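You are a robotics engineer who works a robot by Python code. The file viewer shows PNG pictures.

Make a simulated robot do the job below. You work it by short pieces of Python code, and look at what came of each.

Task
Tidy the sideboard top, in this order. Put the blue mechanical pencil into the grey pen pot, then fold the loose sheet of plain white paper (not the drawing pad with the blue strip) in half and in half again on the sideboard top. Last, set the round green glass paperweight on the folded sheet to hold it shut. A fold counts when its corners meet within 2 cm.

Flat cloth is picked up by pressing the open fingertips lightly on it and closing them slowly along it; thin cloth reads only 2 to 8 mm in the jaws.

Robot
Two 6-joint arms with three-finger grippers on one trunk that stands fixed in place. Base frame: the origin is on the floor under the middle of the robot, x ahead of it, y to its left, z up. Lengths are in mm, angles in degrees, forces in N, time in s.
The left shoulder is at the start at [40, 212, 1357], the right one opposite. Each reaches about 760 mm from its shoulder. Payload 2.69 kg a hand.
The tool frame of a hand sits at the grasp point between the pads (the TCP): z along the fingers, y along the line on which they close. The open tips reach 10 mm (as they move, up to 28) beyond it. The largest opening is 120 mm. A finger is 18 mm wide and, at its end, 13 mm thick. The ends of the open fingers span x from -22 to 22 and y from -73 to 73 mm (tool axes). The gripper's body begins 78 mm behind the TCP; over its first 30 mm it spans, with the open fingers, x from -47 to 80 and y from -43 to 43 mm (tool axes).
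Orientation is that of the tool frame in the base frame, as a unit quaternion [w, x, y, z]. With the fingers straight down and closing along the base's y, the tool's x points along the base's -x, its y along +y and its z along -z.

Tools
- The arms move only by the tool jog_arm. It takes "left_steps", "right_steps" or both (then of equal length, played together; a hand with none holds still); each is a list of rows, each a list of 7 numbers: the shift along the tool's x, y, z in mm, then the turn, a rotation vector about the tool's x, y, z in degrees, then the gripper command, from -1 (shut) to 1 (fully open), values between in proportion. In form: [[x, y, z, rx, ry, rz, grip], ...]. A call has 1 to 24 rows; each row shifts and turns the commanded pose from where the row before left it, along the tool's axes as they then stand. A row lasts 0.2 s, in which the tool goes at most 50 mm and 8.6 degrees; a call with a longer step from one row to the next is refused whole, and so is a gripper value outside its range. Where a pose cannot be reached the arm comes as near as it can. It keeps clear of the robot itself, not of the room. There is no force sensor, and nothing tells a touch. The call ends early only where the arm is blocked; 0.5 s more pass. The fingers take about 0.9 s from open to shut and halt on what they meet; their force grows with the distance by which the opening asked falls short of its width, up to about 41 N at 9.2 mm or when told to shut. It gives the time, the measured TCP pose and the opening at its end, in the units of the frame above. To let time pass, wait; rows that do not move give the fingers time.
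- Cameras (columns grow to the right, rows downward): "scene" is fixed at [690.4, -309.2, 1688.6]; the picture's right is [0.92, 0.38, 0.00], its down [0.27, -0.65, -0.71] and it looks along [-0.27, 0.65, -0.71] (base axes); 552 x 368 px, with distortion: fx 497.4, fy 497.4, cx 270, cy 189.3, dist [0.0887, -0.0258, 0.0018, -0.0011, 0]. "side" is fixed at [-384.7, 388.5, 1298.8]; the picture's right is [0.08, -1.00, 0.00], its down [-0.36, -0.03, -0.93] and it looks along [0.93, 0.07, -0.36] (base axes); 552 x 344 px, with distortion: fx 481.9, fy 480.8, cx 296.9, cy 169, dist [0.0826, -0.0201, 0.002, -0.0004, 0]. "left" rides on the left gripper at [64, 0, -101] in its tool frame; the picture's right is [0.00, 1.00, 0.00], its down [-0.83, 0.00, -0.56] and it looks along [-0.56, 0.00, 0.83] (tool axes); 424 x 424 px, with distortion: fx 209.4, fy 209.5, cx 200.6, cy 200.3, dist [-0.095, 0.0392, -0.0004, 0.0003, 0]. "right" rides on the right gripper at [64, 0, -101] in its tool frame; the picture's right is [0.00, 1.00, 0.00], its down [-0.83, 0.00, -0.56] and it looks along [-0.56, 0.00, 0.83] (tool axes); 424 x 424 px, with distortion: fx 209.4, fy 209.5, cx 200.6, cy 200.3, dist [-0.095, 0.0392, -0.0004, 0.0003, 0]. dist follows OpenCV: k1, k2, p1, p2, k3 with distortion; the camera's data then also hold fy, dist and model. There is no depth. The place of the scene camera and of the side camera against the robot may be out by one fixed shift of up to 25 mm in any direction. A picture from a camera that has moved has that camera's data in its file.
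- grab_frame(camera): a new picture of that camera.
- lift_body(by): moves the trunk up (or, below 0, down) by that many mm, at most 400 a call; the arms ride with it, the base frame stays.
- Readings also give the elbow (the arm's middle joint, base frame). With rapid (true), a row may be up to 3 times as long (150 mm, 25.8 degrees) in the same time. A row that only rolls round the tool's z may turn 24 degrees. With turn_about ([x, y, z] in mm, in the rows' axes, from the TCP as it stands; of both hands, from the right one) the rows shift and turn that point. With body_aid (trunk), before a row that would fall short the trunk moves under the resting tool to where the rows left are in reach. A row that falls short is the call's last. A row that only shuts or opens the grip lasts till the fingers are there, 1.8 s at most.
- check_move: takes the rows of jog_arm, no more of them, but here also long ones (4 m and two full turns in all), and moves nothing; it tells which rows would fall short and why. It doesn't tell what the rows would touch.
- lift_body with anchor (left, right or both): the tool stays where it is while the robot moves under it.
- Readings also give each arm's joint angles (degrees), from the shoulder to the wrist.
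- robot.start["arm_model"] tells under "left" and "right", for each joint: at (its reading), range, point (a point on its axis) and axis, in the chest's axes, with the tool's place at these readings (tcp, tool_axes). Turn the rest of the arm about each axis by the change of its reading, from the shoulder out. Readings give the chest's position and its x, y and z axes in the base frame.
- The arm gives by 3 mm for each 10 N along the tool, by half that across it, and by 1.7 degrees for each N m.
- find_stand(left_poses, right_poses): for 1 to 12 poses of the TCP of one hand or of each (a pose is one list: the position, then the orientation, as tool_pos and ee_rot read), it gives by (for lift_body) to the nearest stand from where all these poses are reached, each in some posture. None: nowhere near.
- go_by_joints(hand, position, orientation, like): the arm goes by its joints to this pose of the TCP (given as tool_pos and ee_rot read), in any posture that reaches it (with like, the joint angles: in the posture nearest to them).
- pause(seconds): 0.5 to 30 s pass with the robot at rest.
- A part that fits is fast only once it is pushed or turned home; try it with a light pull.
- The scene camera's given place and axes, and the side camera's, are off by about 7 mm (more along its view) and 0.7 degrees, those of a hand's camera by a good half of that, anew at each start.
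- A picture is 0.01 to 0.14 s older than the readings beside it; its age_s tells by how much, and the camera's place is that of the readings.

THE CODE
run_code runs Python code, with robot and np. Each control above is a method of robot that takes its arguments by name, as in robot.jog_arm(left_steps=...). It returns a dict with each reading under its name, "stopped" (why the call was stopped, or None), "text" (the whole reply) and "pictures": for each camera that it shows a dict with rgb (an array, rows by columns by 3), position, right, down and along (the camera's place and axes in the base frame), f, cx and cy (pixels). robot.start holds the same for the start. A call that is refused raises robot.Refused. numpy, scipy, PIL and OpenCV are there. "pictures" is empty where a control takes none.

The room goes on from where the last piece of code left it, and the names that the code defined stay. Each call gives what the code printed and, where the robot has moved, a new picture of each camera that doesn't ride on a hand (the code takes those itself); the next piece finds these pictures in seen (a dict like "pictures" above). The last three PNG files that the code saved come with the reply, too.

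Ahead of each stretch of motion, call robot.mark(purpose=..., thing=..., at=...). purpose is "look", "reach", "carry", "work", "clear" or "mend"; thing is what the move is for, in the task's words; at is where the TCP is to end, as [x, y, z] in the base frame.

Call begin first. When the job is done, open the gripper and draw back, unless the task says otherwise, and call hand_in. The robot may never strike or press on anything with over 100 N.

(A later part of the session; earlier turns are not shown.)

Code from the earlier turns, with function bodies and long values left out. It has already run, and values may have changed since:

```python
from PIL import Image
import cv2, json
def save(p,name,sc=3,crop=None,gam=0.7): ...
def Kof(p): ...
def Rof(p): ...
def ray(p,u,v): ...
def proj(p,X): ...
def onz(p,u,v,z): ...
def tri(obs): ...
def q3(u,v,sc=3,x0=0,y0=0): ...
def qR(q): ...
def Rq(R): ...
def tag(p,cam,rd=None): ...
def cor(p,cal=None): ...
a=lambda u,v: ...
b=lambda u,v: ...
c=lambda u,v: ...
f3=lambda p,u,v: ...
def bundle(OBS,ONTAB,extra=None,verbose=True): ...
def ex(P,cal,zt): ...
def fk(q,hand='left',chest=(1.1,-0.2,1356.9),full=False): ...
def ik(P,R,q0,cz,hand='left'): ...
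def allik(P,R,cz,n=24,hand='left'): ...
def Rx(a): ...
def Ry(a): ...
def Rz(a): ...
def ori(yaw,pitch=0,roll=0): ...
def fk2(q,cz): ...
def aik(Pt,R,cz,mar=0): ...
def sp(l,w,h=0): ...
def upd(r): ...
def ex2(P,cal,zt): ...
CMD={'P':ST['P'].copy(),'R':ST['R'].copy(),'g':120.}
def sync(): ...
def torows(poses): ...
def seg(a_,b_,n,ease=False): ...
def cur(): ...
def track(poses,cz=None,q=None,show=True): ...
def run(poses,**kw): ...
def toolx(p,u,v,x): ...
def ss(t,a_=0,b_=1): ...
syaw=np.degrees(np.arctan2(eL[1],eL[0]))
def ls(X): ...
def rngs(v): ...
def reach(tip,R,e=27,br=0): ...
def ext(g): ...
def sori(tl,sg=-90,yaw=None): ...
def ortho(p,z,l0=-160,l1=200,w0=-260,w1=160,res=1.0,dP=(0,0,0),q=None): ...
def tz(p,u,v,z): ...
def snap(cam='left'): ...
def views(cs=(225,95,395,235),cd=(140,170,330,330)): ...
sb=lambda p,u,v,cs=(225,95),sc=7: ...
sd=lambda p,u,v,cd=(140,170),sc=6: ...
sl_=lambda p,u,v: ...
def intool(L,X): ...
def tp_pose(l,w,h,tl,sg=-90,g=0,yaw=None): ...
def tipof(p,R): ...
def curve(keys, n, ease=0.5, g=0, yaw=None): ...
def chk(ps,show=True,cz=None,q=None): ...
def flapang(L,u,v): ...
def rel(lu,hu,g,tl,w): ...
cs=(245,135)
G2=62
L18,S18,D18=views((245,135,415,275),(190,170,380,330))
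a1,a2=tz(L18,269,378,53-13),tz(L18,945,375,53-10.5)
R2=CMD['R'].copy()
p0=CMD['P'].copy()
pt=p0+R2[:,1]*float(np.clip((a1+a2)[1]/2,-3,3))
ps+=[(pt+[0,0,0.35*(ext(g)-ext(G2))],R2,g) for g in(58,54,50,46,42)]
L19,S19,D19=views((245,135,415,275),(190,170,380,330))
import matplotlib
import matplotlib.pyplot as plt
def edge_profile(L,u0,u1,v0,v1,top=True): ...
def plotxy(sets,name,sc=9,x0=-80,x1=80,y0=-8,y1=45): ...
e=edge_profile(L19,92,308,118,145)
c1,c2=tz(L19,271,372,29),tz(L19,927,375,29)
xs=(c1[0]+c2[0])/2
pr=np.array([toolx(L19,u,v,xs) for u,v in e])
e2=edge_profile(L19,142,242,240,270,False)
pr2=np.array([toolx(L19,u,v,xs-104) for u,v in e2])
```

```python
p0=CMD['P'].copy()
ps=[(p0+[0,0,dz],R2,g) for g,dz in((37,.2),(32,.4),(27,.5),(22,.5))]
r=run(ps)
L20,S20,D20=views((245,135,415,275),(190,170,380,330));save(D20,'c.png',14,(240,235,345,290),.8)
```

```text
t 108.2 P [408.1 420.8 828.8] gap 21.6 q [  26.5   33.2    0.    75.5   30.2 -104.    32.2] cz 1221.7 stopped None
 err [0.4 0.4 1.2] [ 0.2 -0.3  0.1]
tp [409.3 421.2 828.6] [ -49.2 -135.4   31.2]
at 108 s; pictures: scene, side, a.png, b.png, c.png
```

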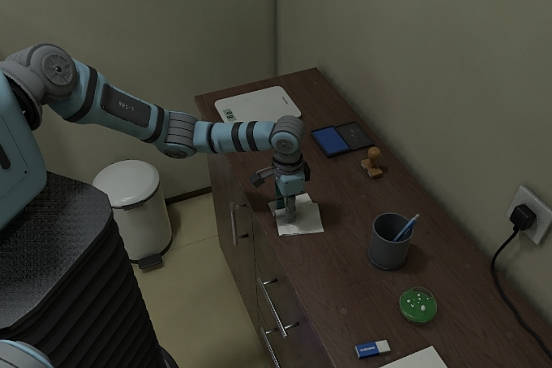

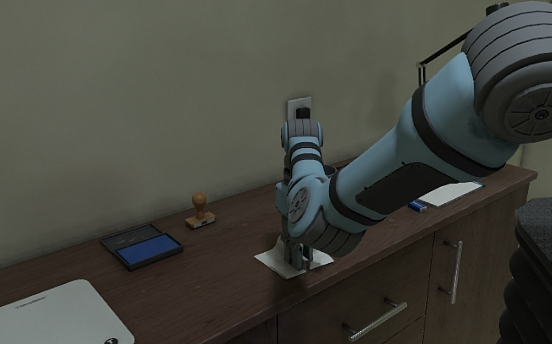

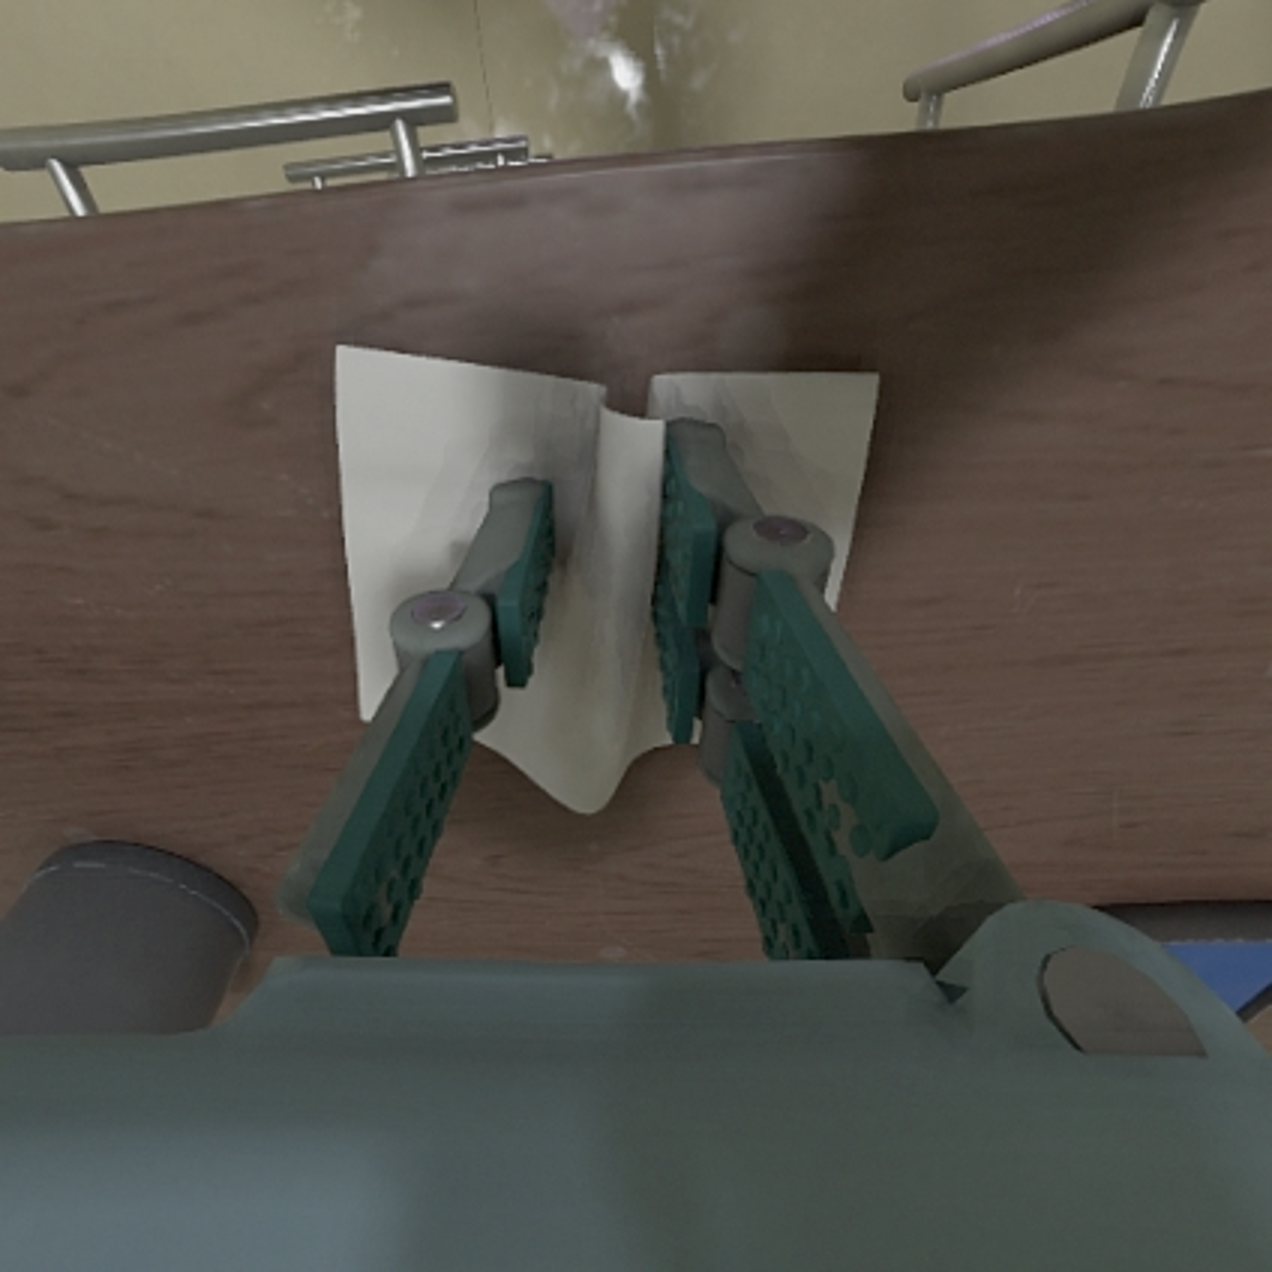

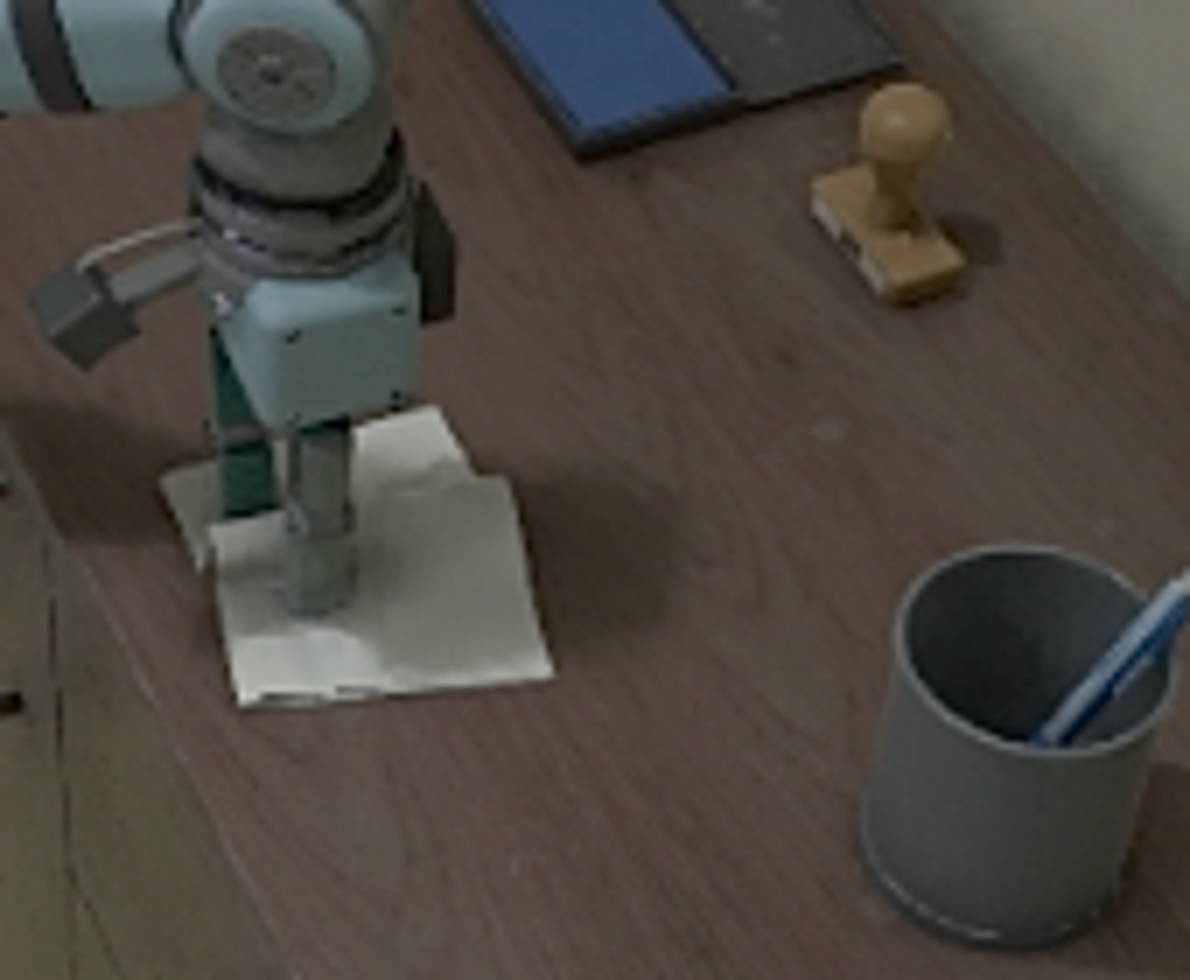

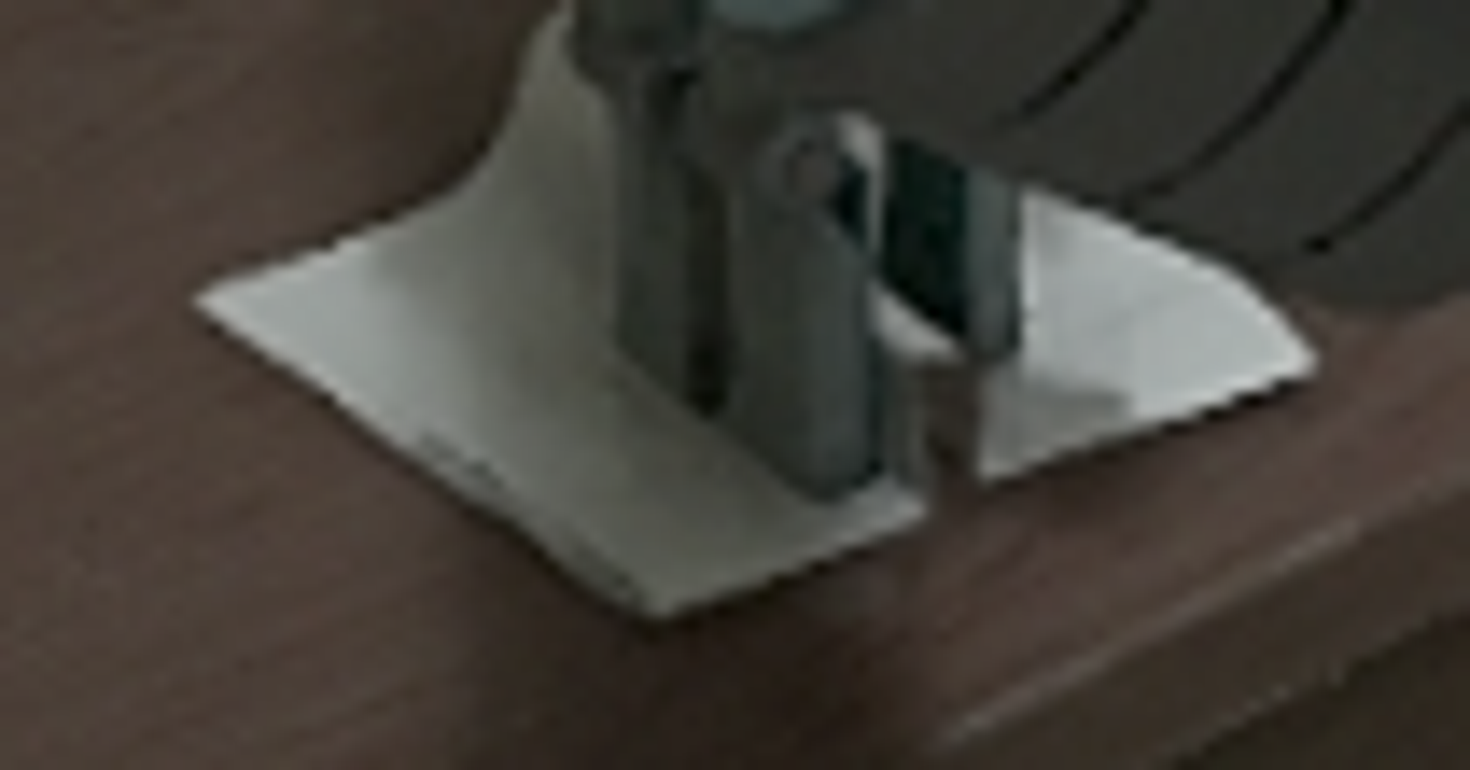

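```python
sd14=lambda p,u,v:(cor(p),*q3(u,v,14,240,235))
for n,o in {'cornerR(single side)':[sl_(L20,336,345),sd14(D20,1320,365),sb(S20,240,709,cs)],'cornerL':[sl_(L20,879,374),sd14(D20,655,620),sb(S20,160,482,cs)],
 'baseR':[sl_(L20,605,385),sd14(D20,982,485)],'baseL':[sl_(L20,652,376),sd14(D20,925,512),sb(S20,200,570,cs)],
 'topR':[sl_(L20,601,407),sd14(D20,968,358)],'topL':[sl_(L20,662,421),sd14(D20,905,358),sb(S20,210,525,cs)],
 'far apex':[sl_(L20,590,814),sb(S20,507,477,cs)],'farR':[sl_(L20,360,720),sb(S20,554,679,cs)],'farL':[sd14(D20,190,298),sb(S20,436,404,cs)]}.items():
    X,e=tri(o);print(n,intool(L20,X),e)
save(L20,'a.png',10,(165,110,255,280),0.9);save(S20,'b.png',16,(262,185,332,242),.8)
```

```text
cornerR(single side) [ 39.3 -51.6  27.4] [1.2, 0.7, 1.8]
cornerL [33.8 55.1 28.7] [1.2, 0.4, 1.5]
baseR [29.2 -0.1 31.7] [0.5, 0.5]
baseL [32.8 10.8 29.3] [2.0, 0.8, 1.8]
topR [28.8  0.2 12.8] [1.1, 1.1]
topL [29.3 11.2  8.1] [1.4, 1.0, 1.3]
far apex [-70.3  -3.3   3.8] [0.1, 0.1]
farR [-62.8 -69.7  30.6] [1.0, 1.0]
farL [-69.9  61.4  30.5] [0.2, 0.2]
at 108 s; pictures: a.png, b.png
```

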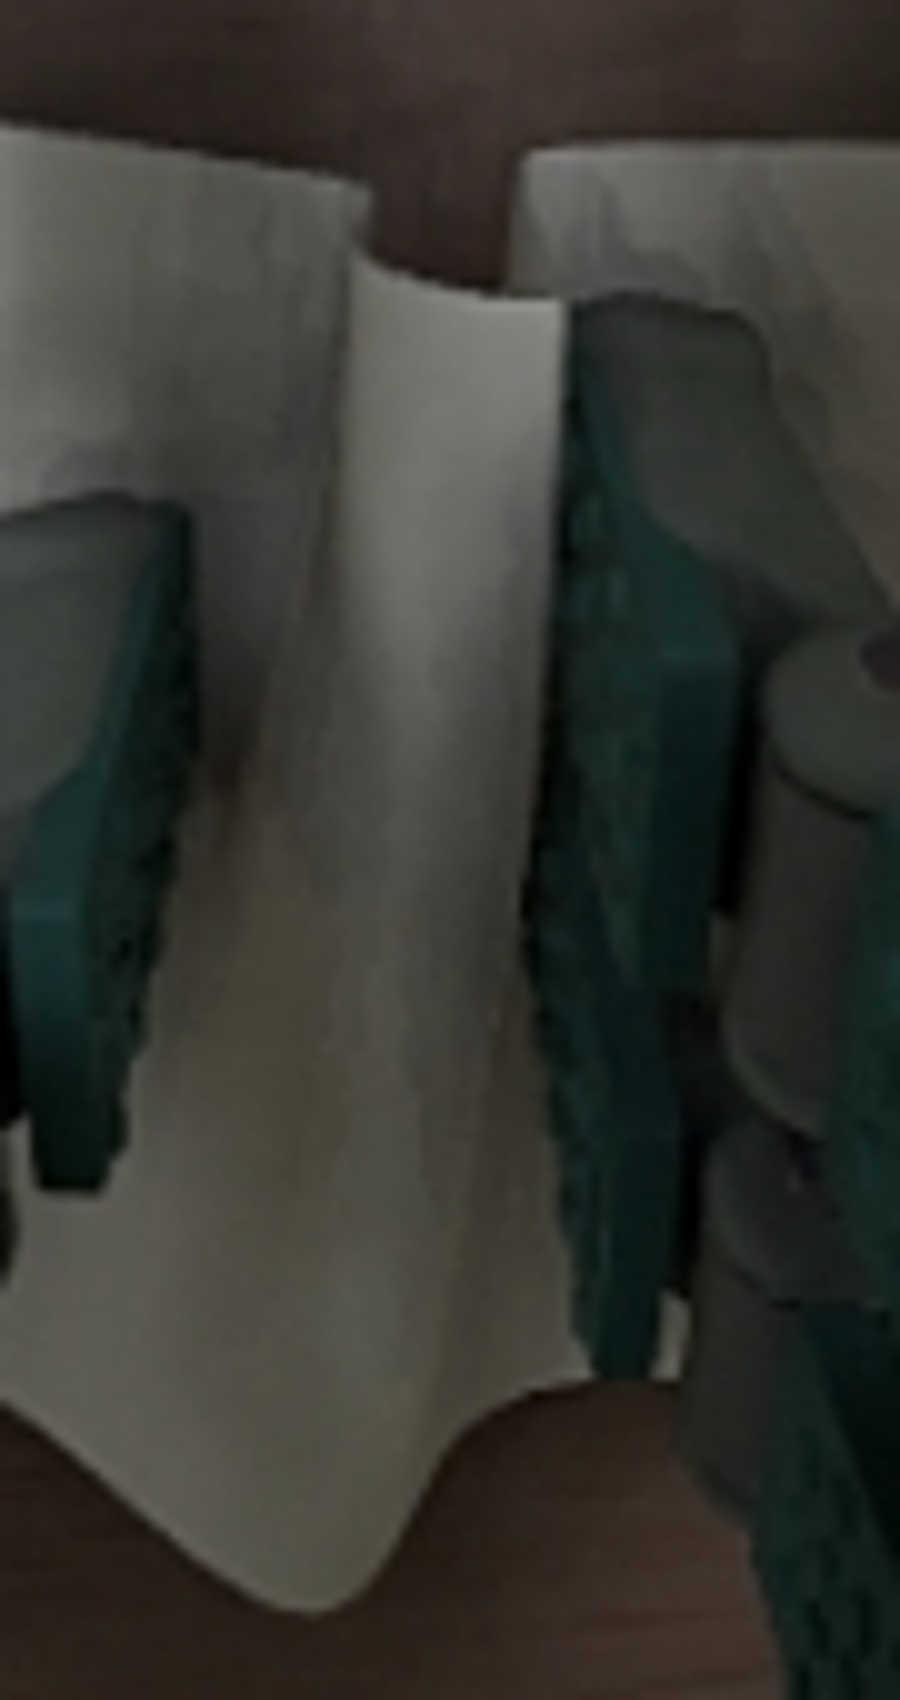

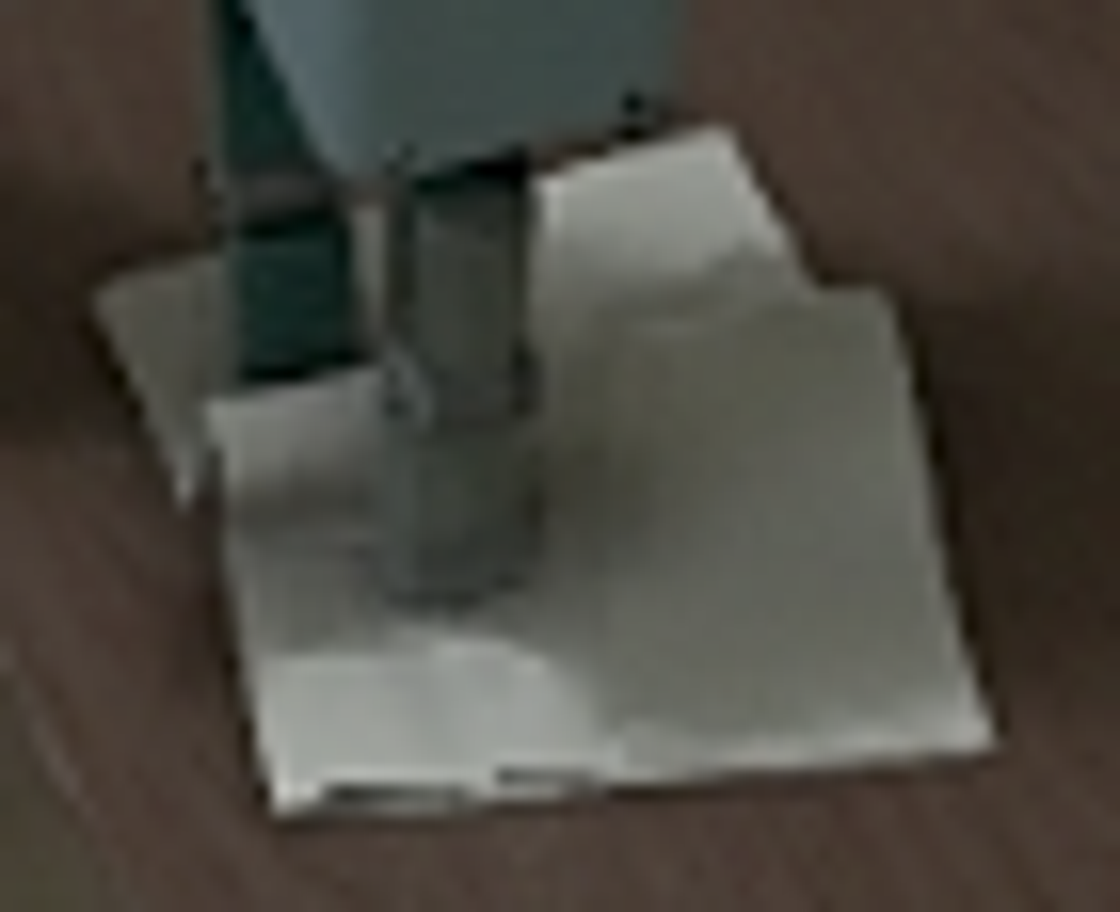

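```python
p0=CMD['P'].copy()
ps=[(p0+[0,0,dz],R2,g) for g,dz in((17,0.1),(13,0.1),(10,0.1))]
r=run(ps)
L21,S21,D21=views((245,135,415,275),(190,170,380,330));save(D21,'c.png',14,(240,235,345,290),.8);save(S21,'b.png',16,(262,185,332,242),.8)
```

```text
t 109.4 P [407.1 420.  829. ] gap 9.9 q [  26.2   33.4    0.    75.7   30.7 -103.6   32.3] cz 1221.7 stopped None
 err [-0.6 -0.4  1.3] [-0.1 -0.4  0.2]
tp [407.  420.  827.7] [ -51.7 -134.7   30.3]
at 109 s; pictures: scene, side, a.png, c.png, b.png
```

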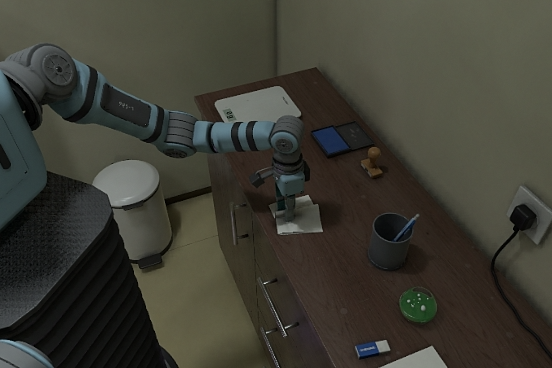

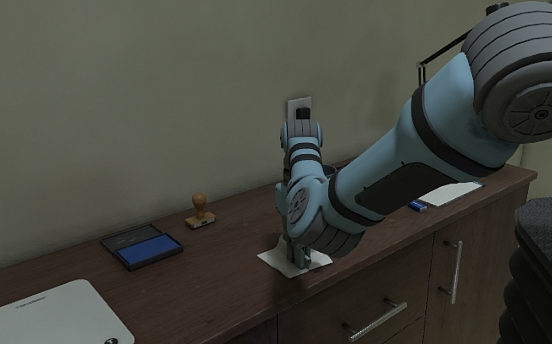

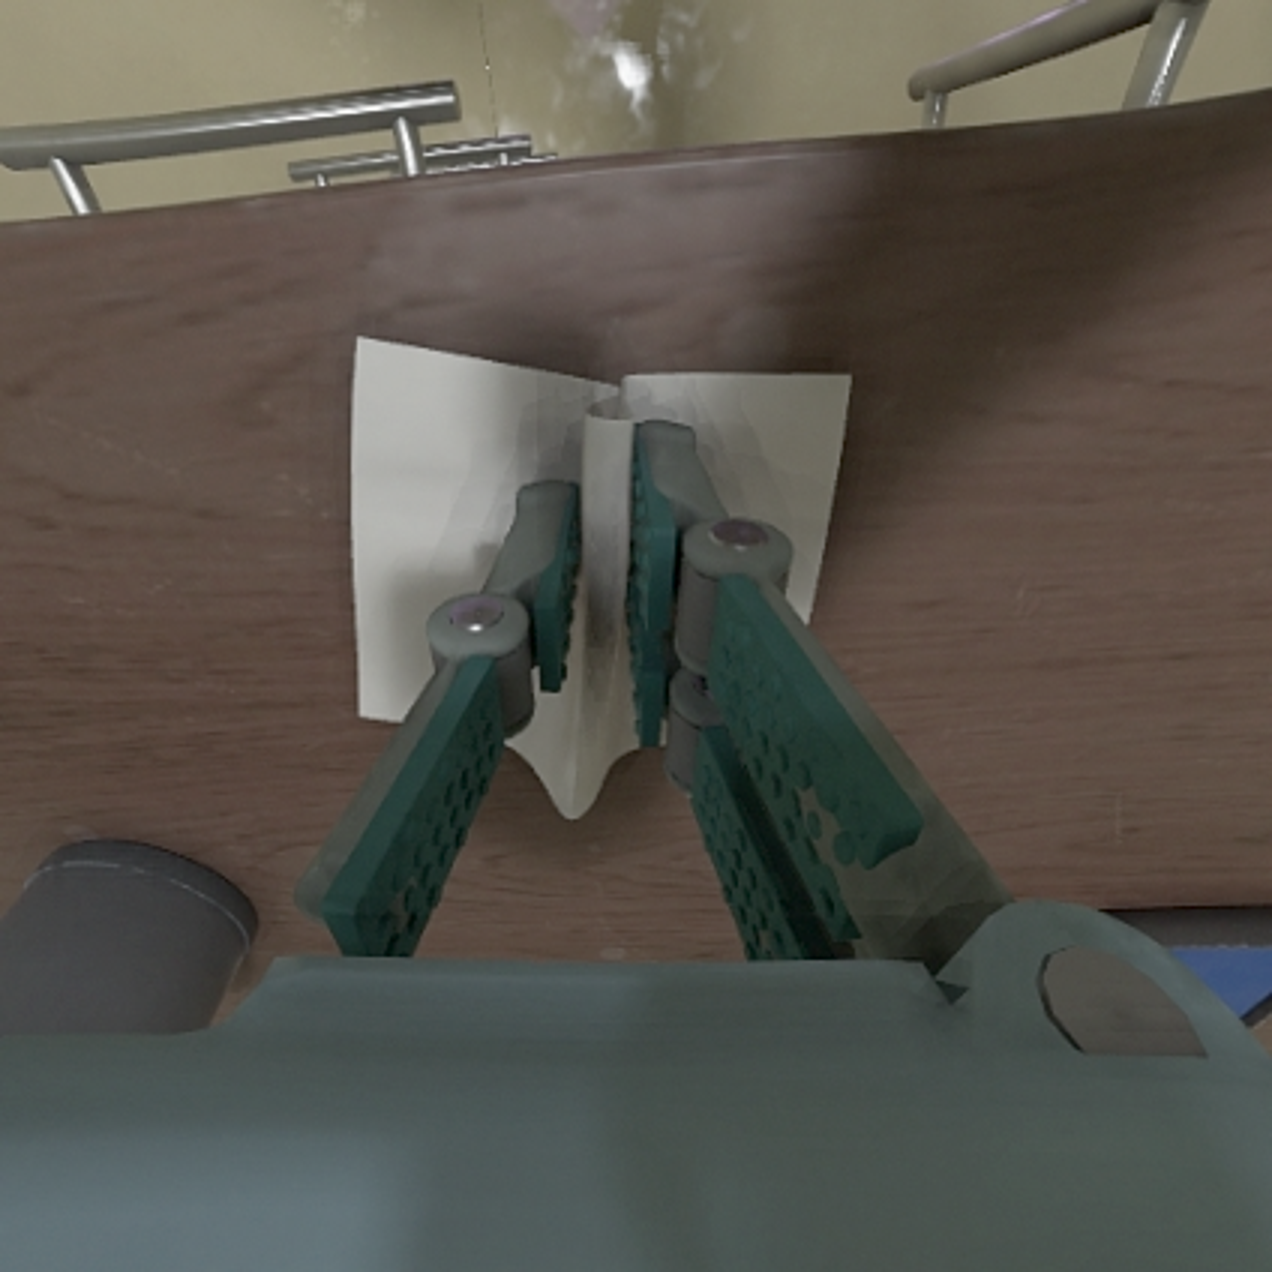

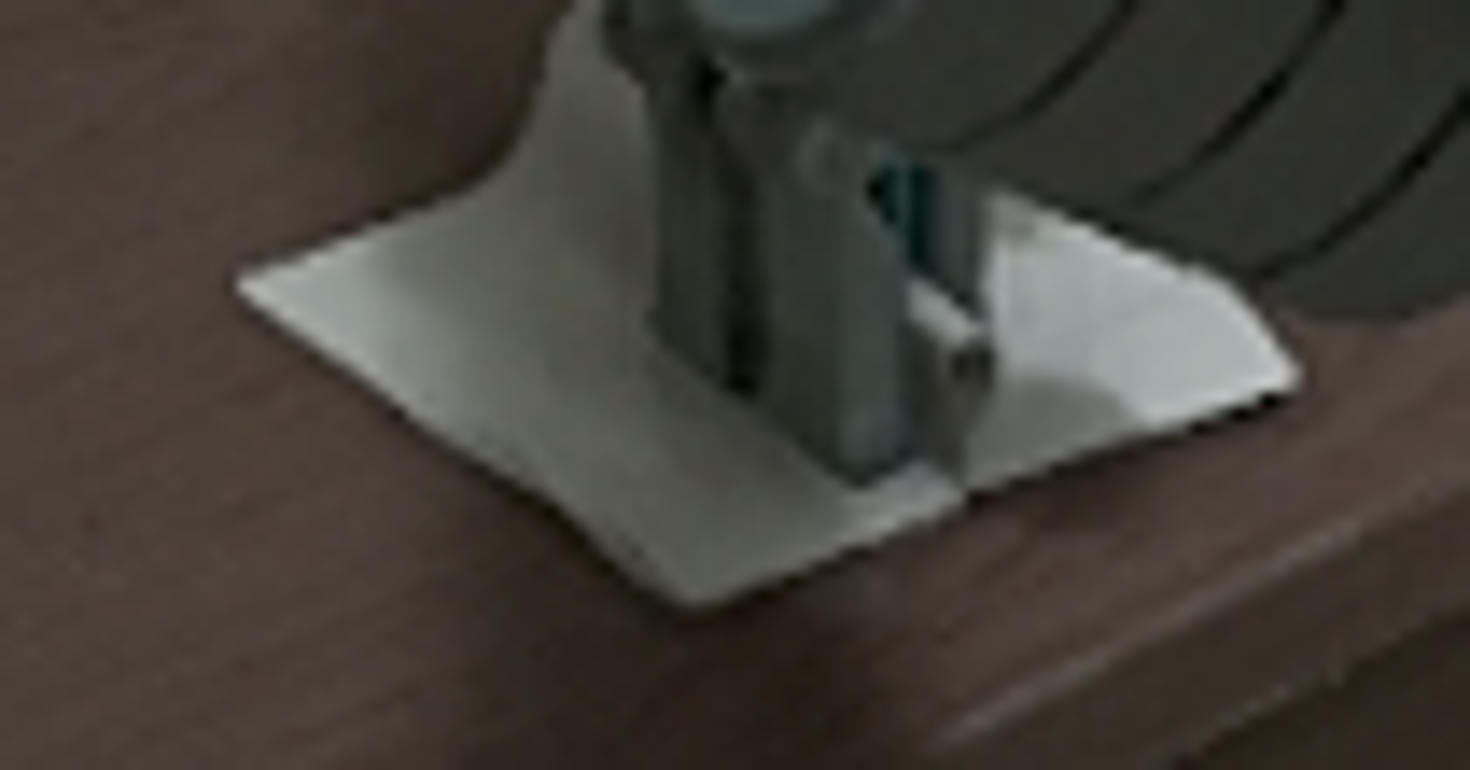

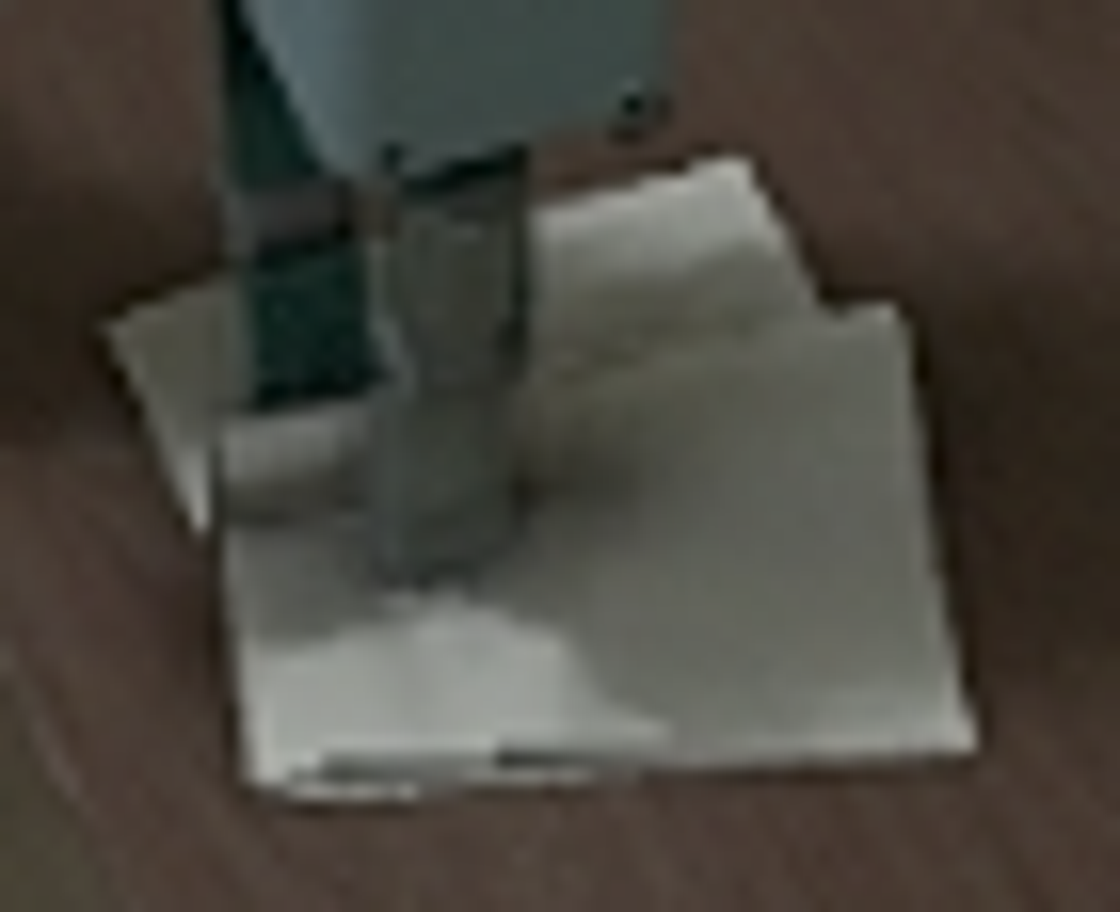

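```python
YW2=syaw-2-90
t0=tipof(CMD['P'],CMD['R']);print(t0)
p0=CMD['P'].copy()
ps=[(p0+[0,0,.8],R2,5),(p0+[0,0,1.6],R2,0)]
ps2=curve([(t0[0],t0[1],t0[2]+1.6,0,90),(t0[0]+2,t0[1]-3,32,5,90),(-42,-160,62,26,90),(-36,-180,72,52,90)],11,.4,yaw=YW2)
chk(ps+ps2)
ps3=curve([(-36,-180,72,52,90),(-36,-172,50,52,90),(-36,-150,26,45,90),(-36,-130,14,35,90)],7,yaw=YW2);print(track(ps3,q=track(ps2,show=False)[1][-1])[0])
print(robot.check_move(left_steps=torows(ps+ps2+ps3))['text'])
```

```text
[ -51.  -134.9    3.3]
0 [407.7 420.4 828.5] [  26.4   33.3    0.    75.4   30.5 -103.9   32. ] dq 0 elb z 1015
1 [407.7 420.4 829.3] [  26.4   33.4    0.    75.5   30.5 -104.1   32.1] dq 0 elb z 1015
2 [408.5 421.  844.9] [  26.2   35.8    0.    78.    35.2 -104.9   33.5] dq 5 elb z 1021
3 [410.  421.4 858.3] [  25.6   38.7    0.    79.8   41.2 -104.2   34.9] dq 6 elb z 1027
4 [412.8 420.9 868. ] [  24.4   41.8    0.    80.7   48.3 -101.4   35.9] dq 7 elb z 1034
5 [416.8 419.4 876. ] [ 22.7  45.1   0.   80.7  56.2 -96.9  36.1] dq 8 elb z 1041
6 [421.2 417.7 881.5] [ 20.6  48.    0.   79.9  64.2 -91.4  35. ] dq 8 elb z 1048
7 [424.6 416.5 884.5] [ 18.3  50.4   0.   78.3  71.9 -85.7  32.4] dq 8 elb z 1053
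8 [427.5 415.7 886.4] [ 16.2  52.1   0.   76.1  79.3 -80.7  28.7] dq 7 elb z 1056
9 [430.1 414.9 887.5] [ 14.5  53.    0.   73.4  86.3 -76.7  24.1] dq 7 elb z 1058
10 [432.3 414.2 887.6] [ 13.4  53.2   0.   70.4  92.5 -74.1  19. ] dq 6 elb z 1057
11 [434.1 413.7 887.1] [ 12.9  52.9   0.   67.2  97.7 -72.7  14.1] dq 5 elb z 1056
12 [435.3 413.3 886.1] [ 12.9  52.4   0.   64.2 101.7 -72.2   9.9] dq 4 elb z 1053
True max step 15.6 6.1
0 [433.6 415.2 876.6] [ 13.1  51.5   0.   62.  101.4 -72.4   7.8] dq 2 elb z 1050
1 [430.  419.1 864.2] [ 13.5  50.5   0.   58.7 101.4 -72.8   4.6] dq 3 elb z 1047
2 [423.5 426.3 851.5] [ 13.5  50.3   0.   57.3  99.  -73.1   3.9] dq 2 elb z 1046
3 [416.4 434.  842.3] [ 13.1  50.6   0.   58.6  94.4 -73.4   6.4] dq 5 elb z 1047
4 [411.3 439.6 837. ] [ 12.9  50.9   0.   60.2  90.3 -73.8   9. ] dq 4 elb z 1048
5 [407.6 443.6 834.1] [ 12.9  51.1   0.   62.   86.4 -74.5  11.8] dq 4 elb z 1048
6 [405.5 445.9 833.6] [ 12.9  51.2   0.   63.6  83.5 -75.4  14.1] dq 3 elb z 1049
True
every row is in reach
at 109 s; pictures: scene, side
```

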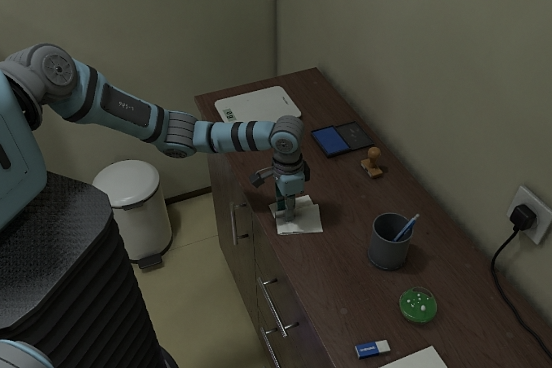

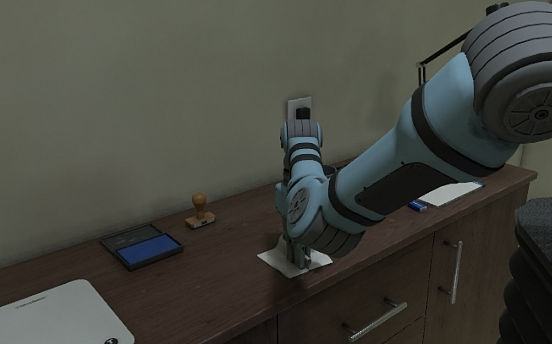

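```python
r=run(ps)
L22=snap()
robot.mark(purpose='work',thing='second fold of the sheet',at=[float(x) for x in ps3[-1][0]])
r=run(ps2)
L23,S23,D23=views((245,135,415,275),(190,170,380,330))
save(np.concatenate([L22['rgb'][80:300,90:310],L23['rgb'][80:300,90:310]],1),'a.png',4)
```

```text
t 111.9 P [407.6 420.  830.7] gap 1.9 q [  26.1   33.5    0.    76.1   30.8 -103.8   32.5] cz 1221.7 stopped None
 err [-0.1 -0.4  1.4] [ 0.  -0.5  0.1]
t 114.8 P [434.6 414.4 886.2] gap 1.9 q [ 12.5  52.5   0.   64.6 101.8 -71.9   9.8] cz 1221.3 stopped None
 err [-0.7  1.1  0.1] [ 0.3 -0.3 -0.2]
tp [435.1 414.7 887.7] [ -34.5 -157.5   90.2]
at 115 s; pictures: scene, side, b.png, c.png, a.png
```

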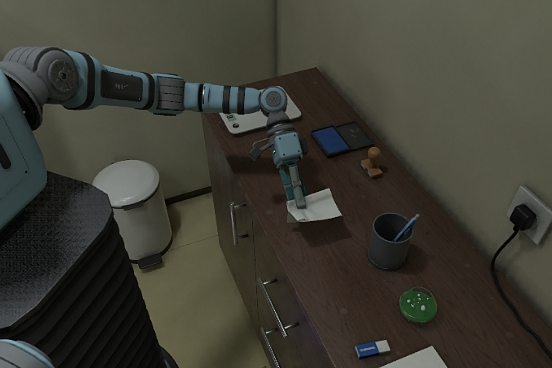

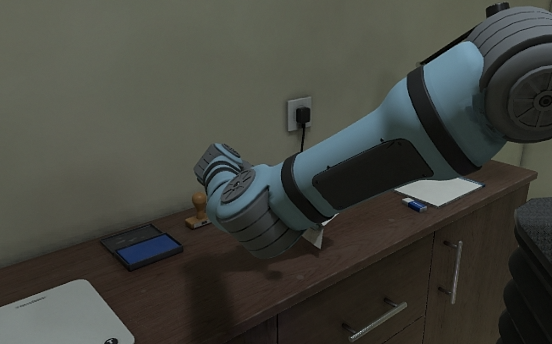

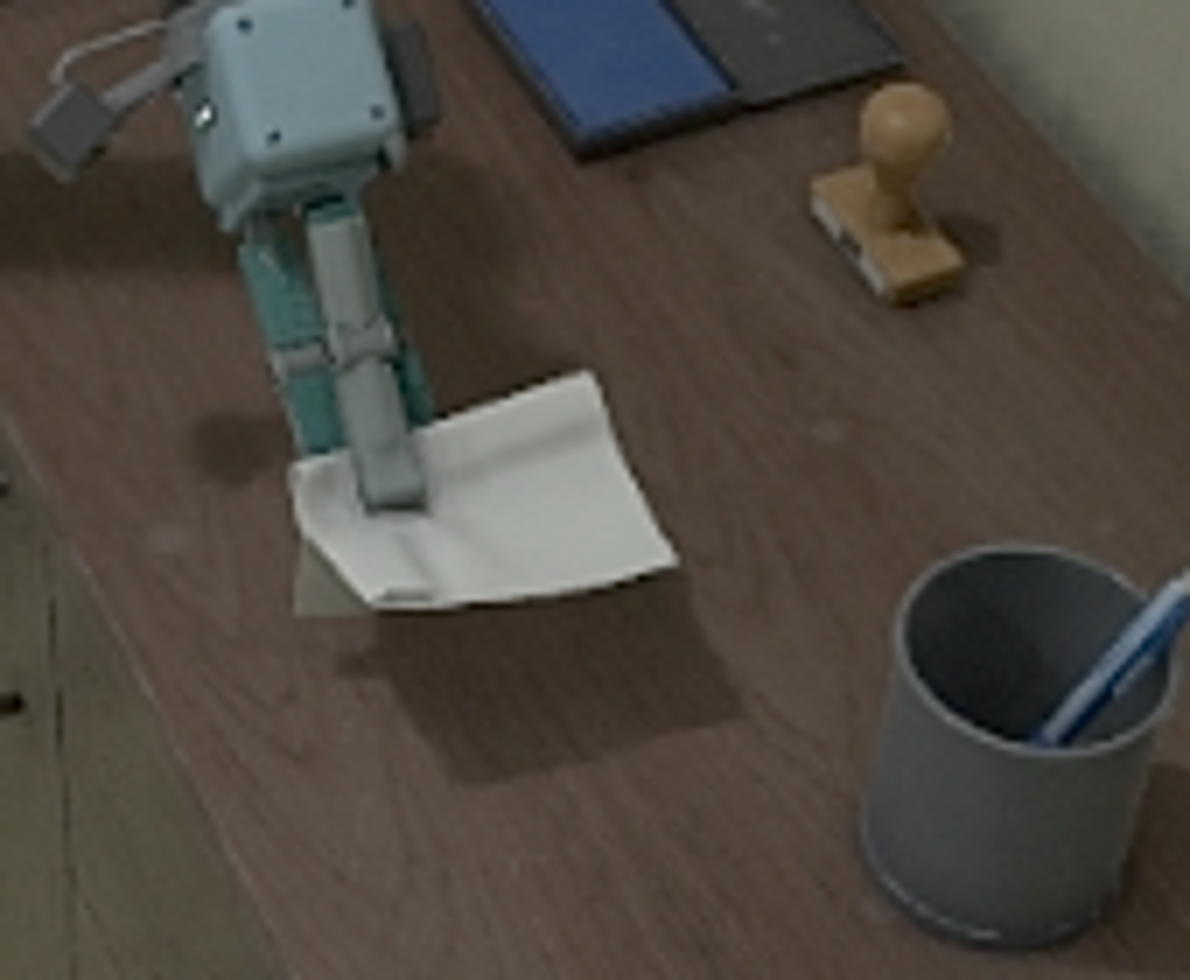

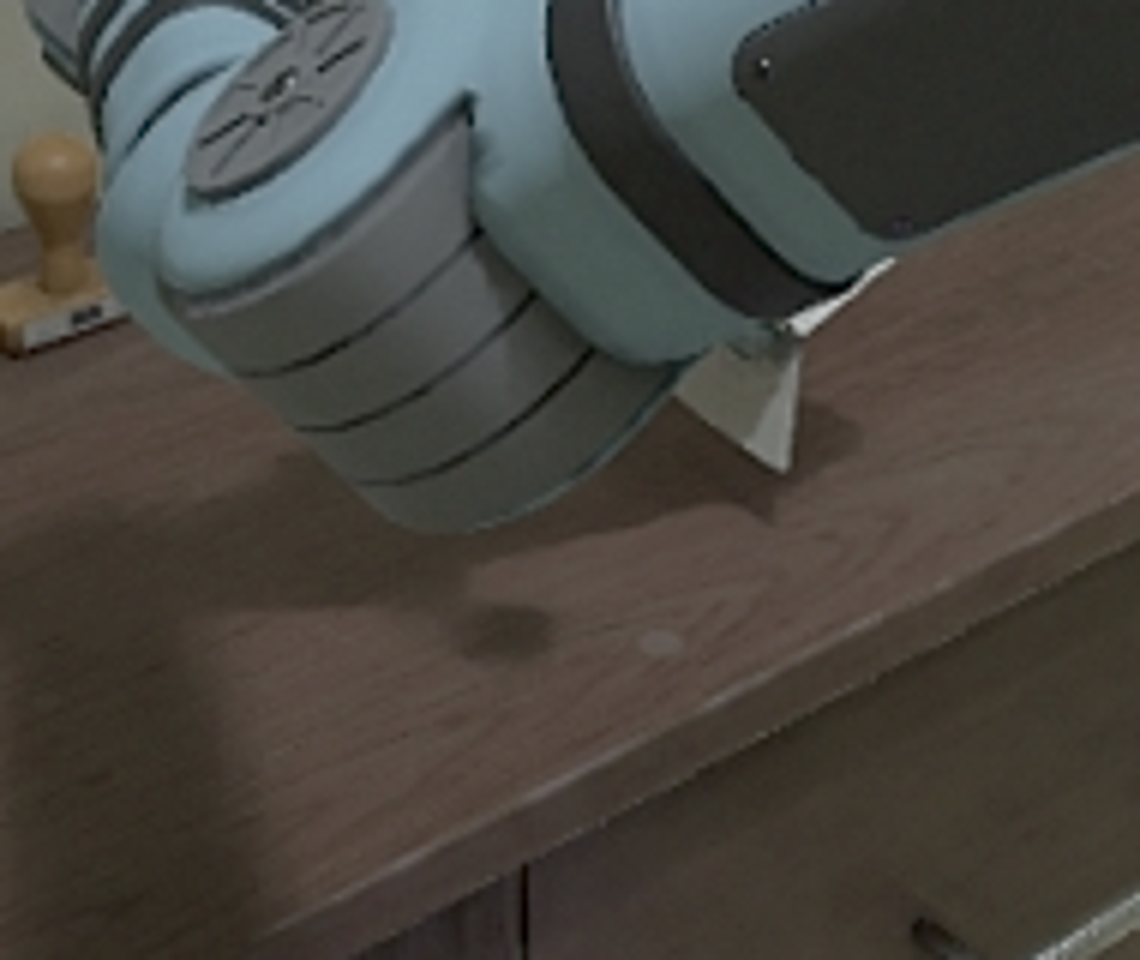

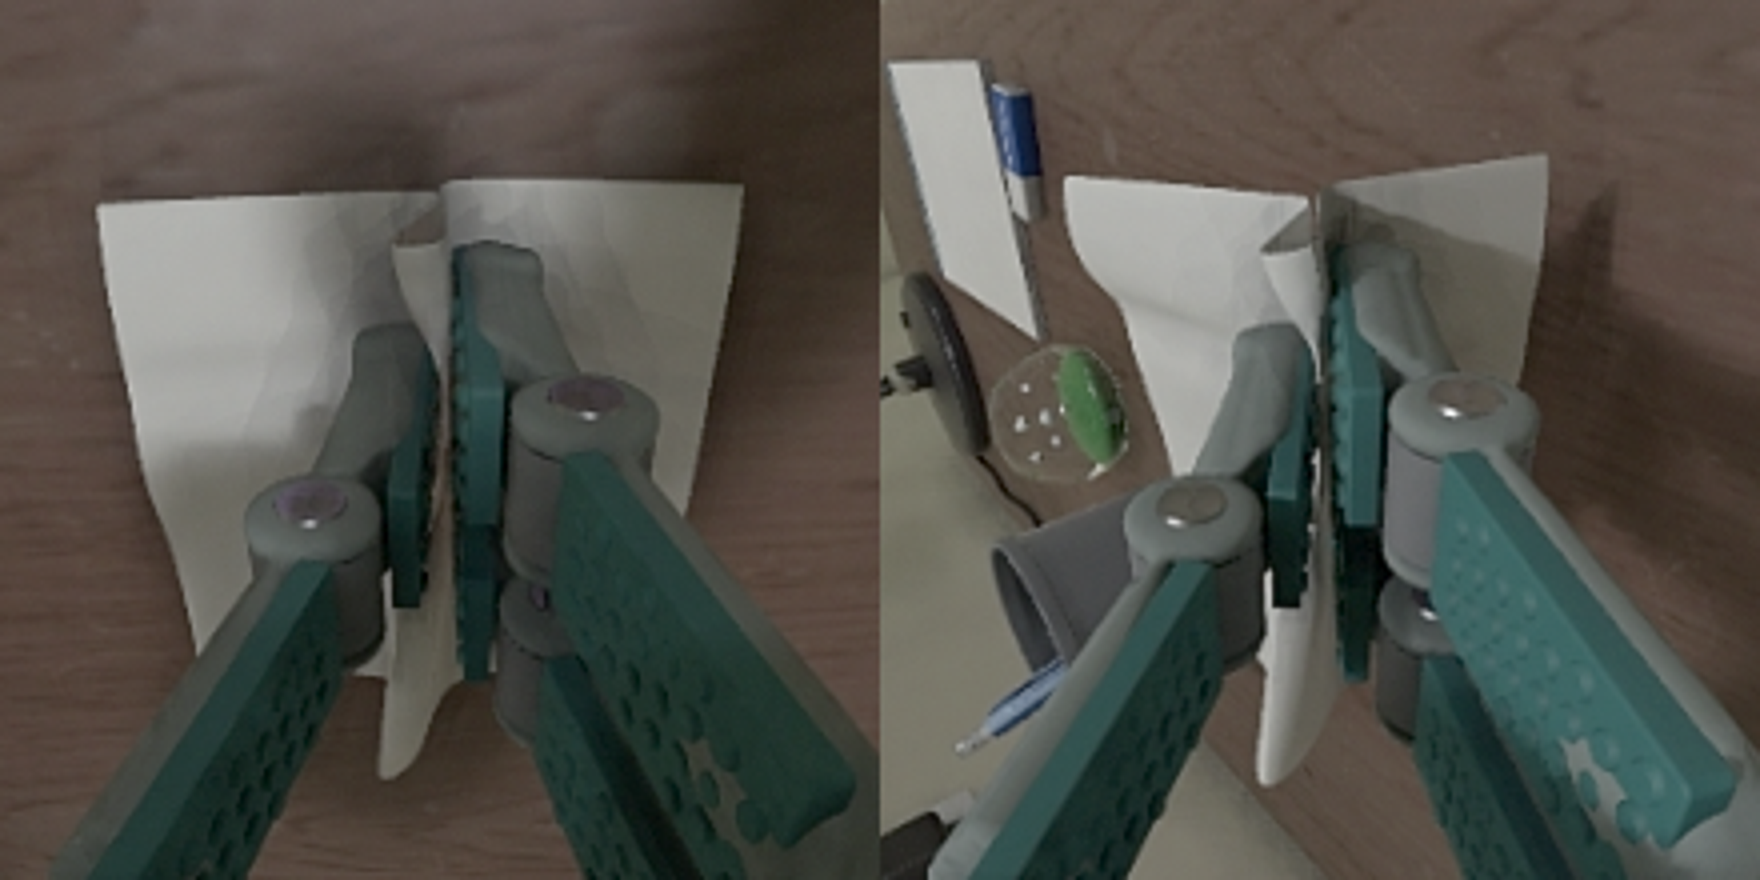

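```python
ims=[]
for k in range(2):
    r=robot.pause(seconds=4);upd(r);Lk=snap();ims.append(Lk['rgb'][80:300,110:290])
save(np.concatenate([L23['rgb'][80:300,110:290]]+ims,1),'a.png',3)
S24=snap('scene');save(S24,'b.png',12,(270,170,360,240))
```

```text
t 122.8 P [434.9 414.1 885.3] gap 1.5 q [ 12.7  52.4   0.   64.2 102.2 -71.9   9.3] cz 1221.3 stopped None
t 127.0 P [434.7 414.4 885.3] gap 2.1 q [ 12.7  52.5   0.   64.5 101.7 -71.9   9.7] cz 1221.3 stopped None
at 128 s; pictures: scene, side, a.png, b.png
```

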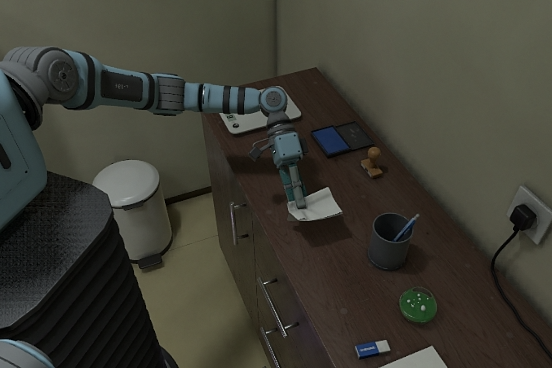

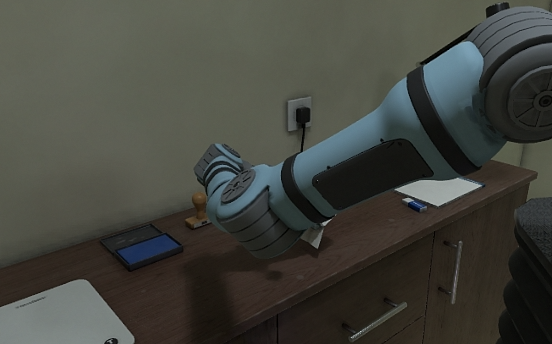

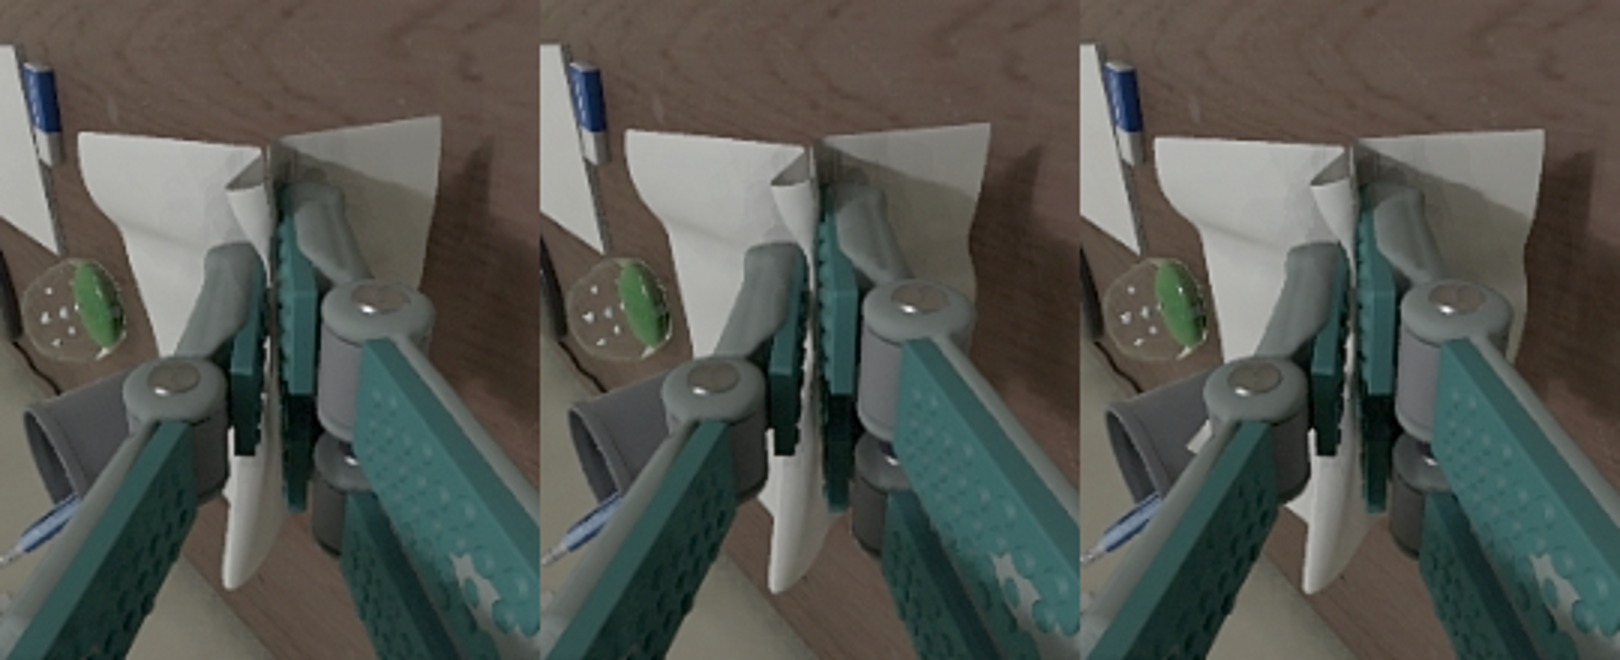

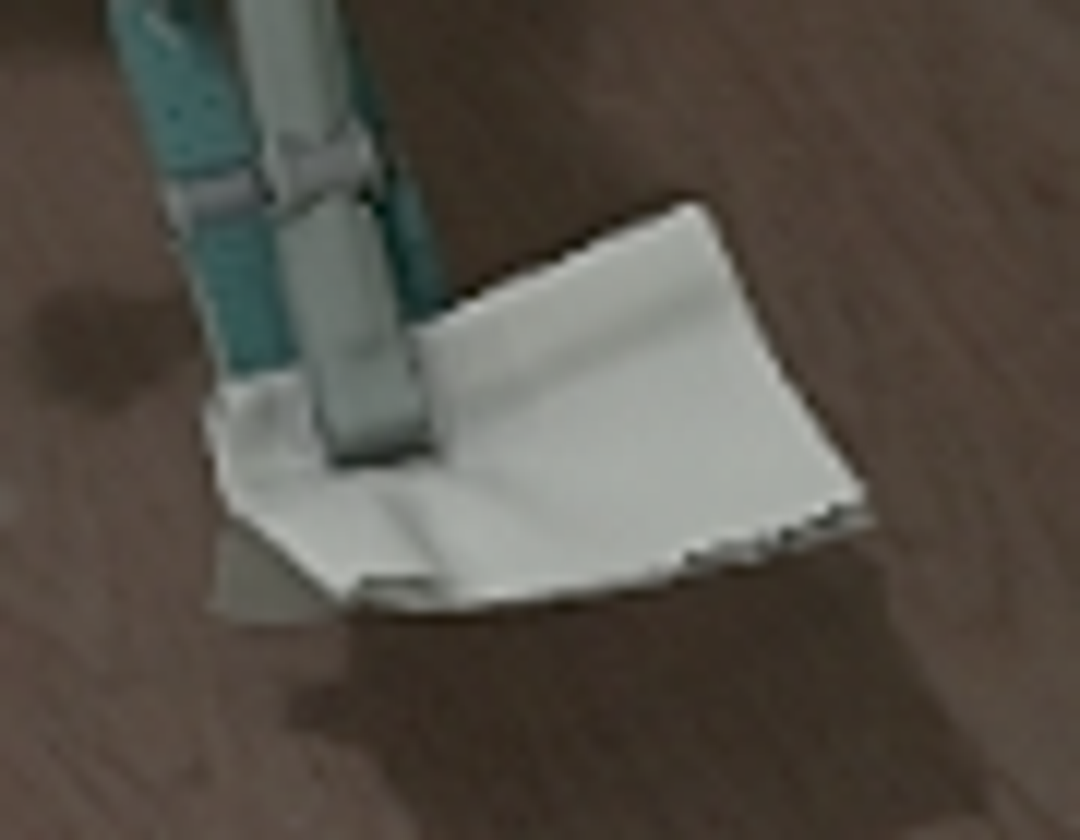

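```python
L25,S25,D25=views((245,135,415,275),(190,170,380,330));save(D25,'c.png',14,(285,195,365,265),.8);save(S25,'b.png',12,(270,170,360,240))
```

```text
tp [435.1 414.1 888. ] [ -34.9 -158.    90.6]
at 132 s; pictures: a.png, c.png, b.png
```

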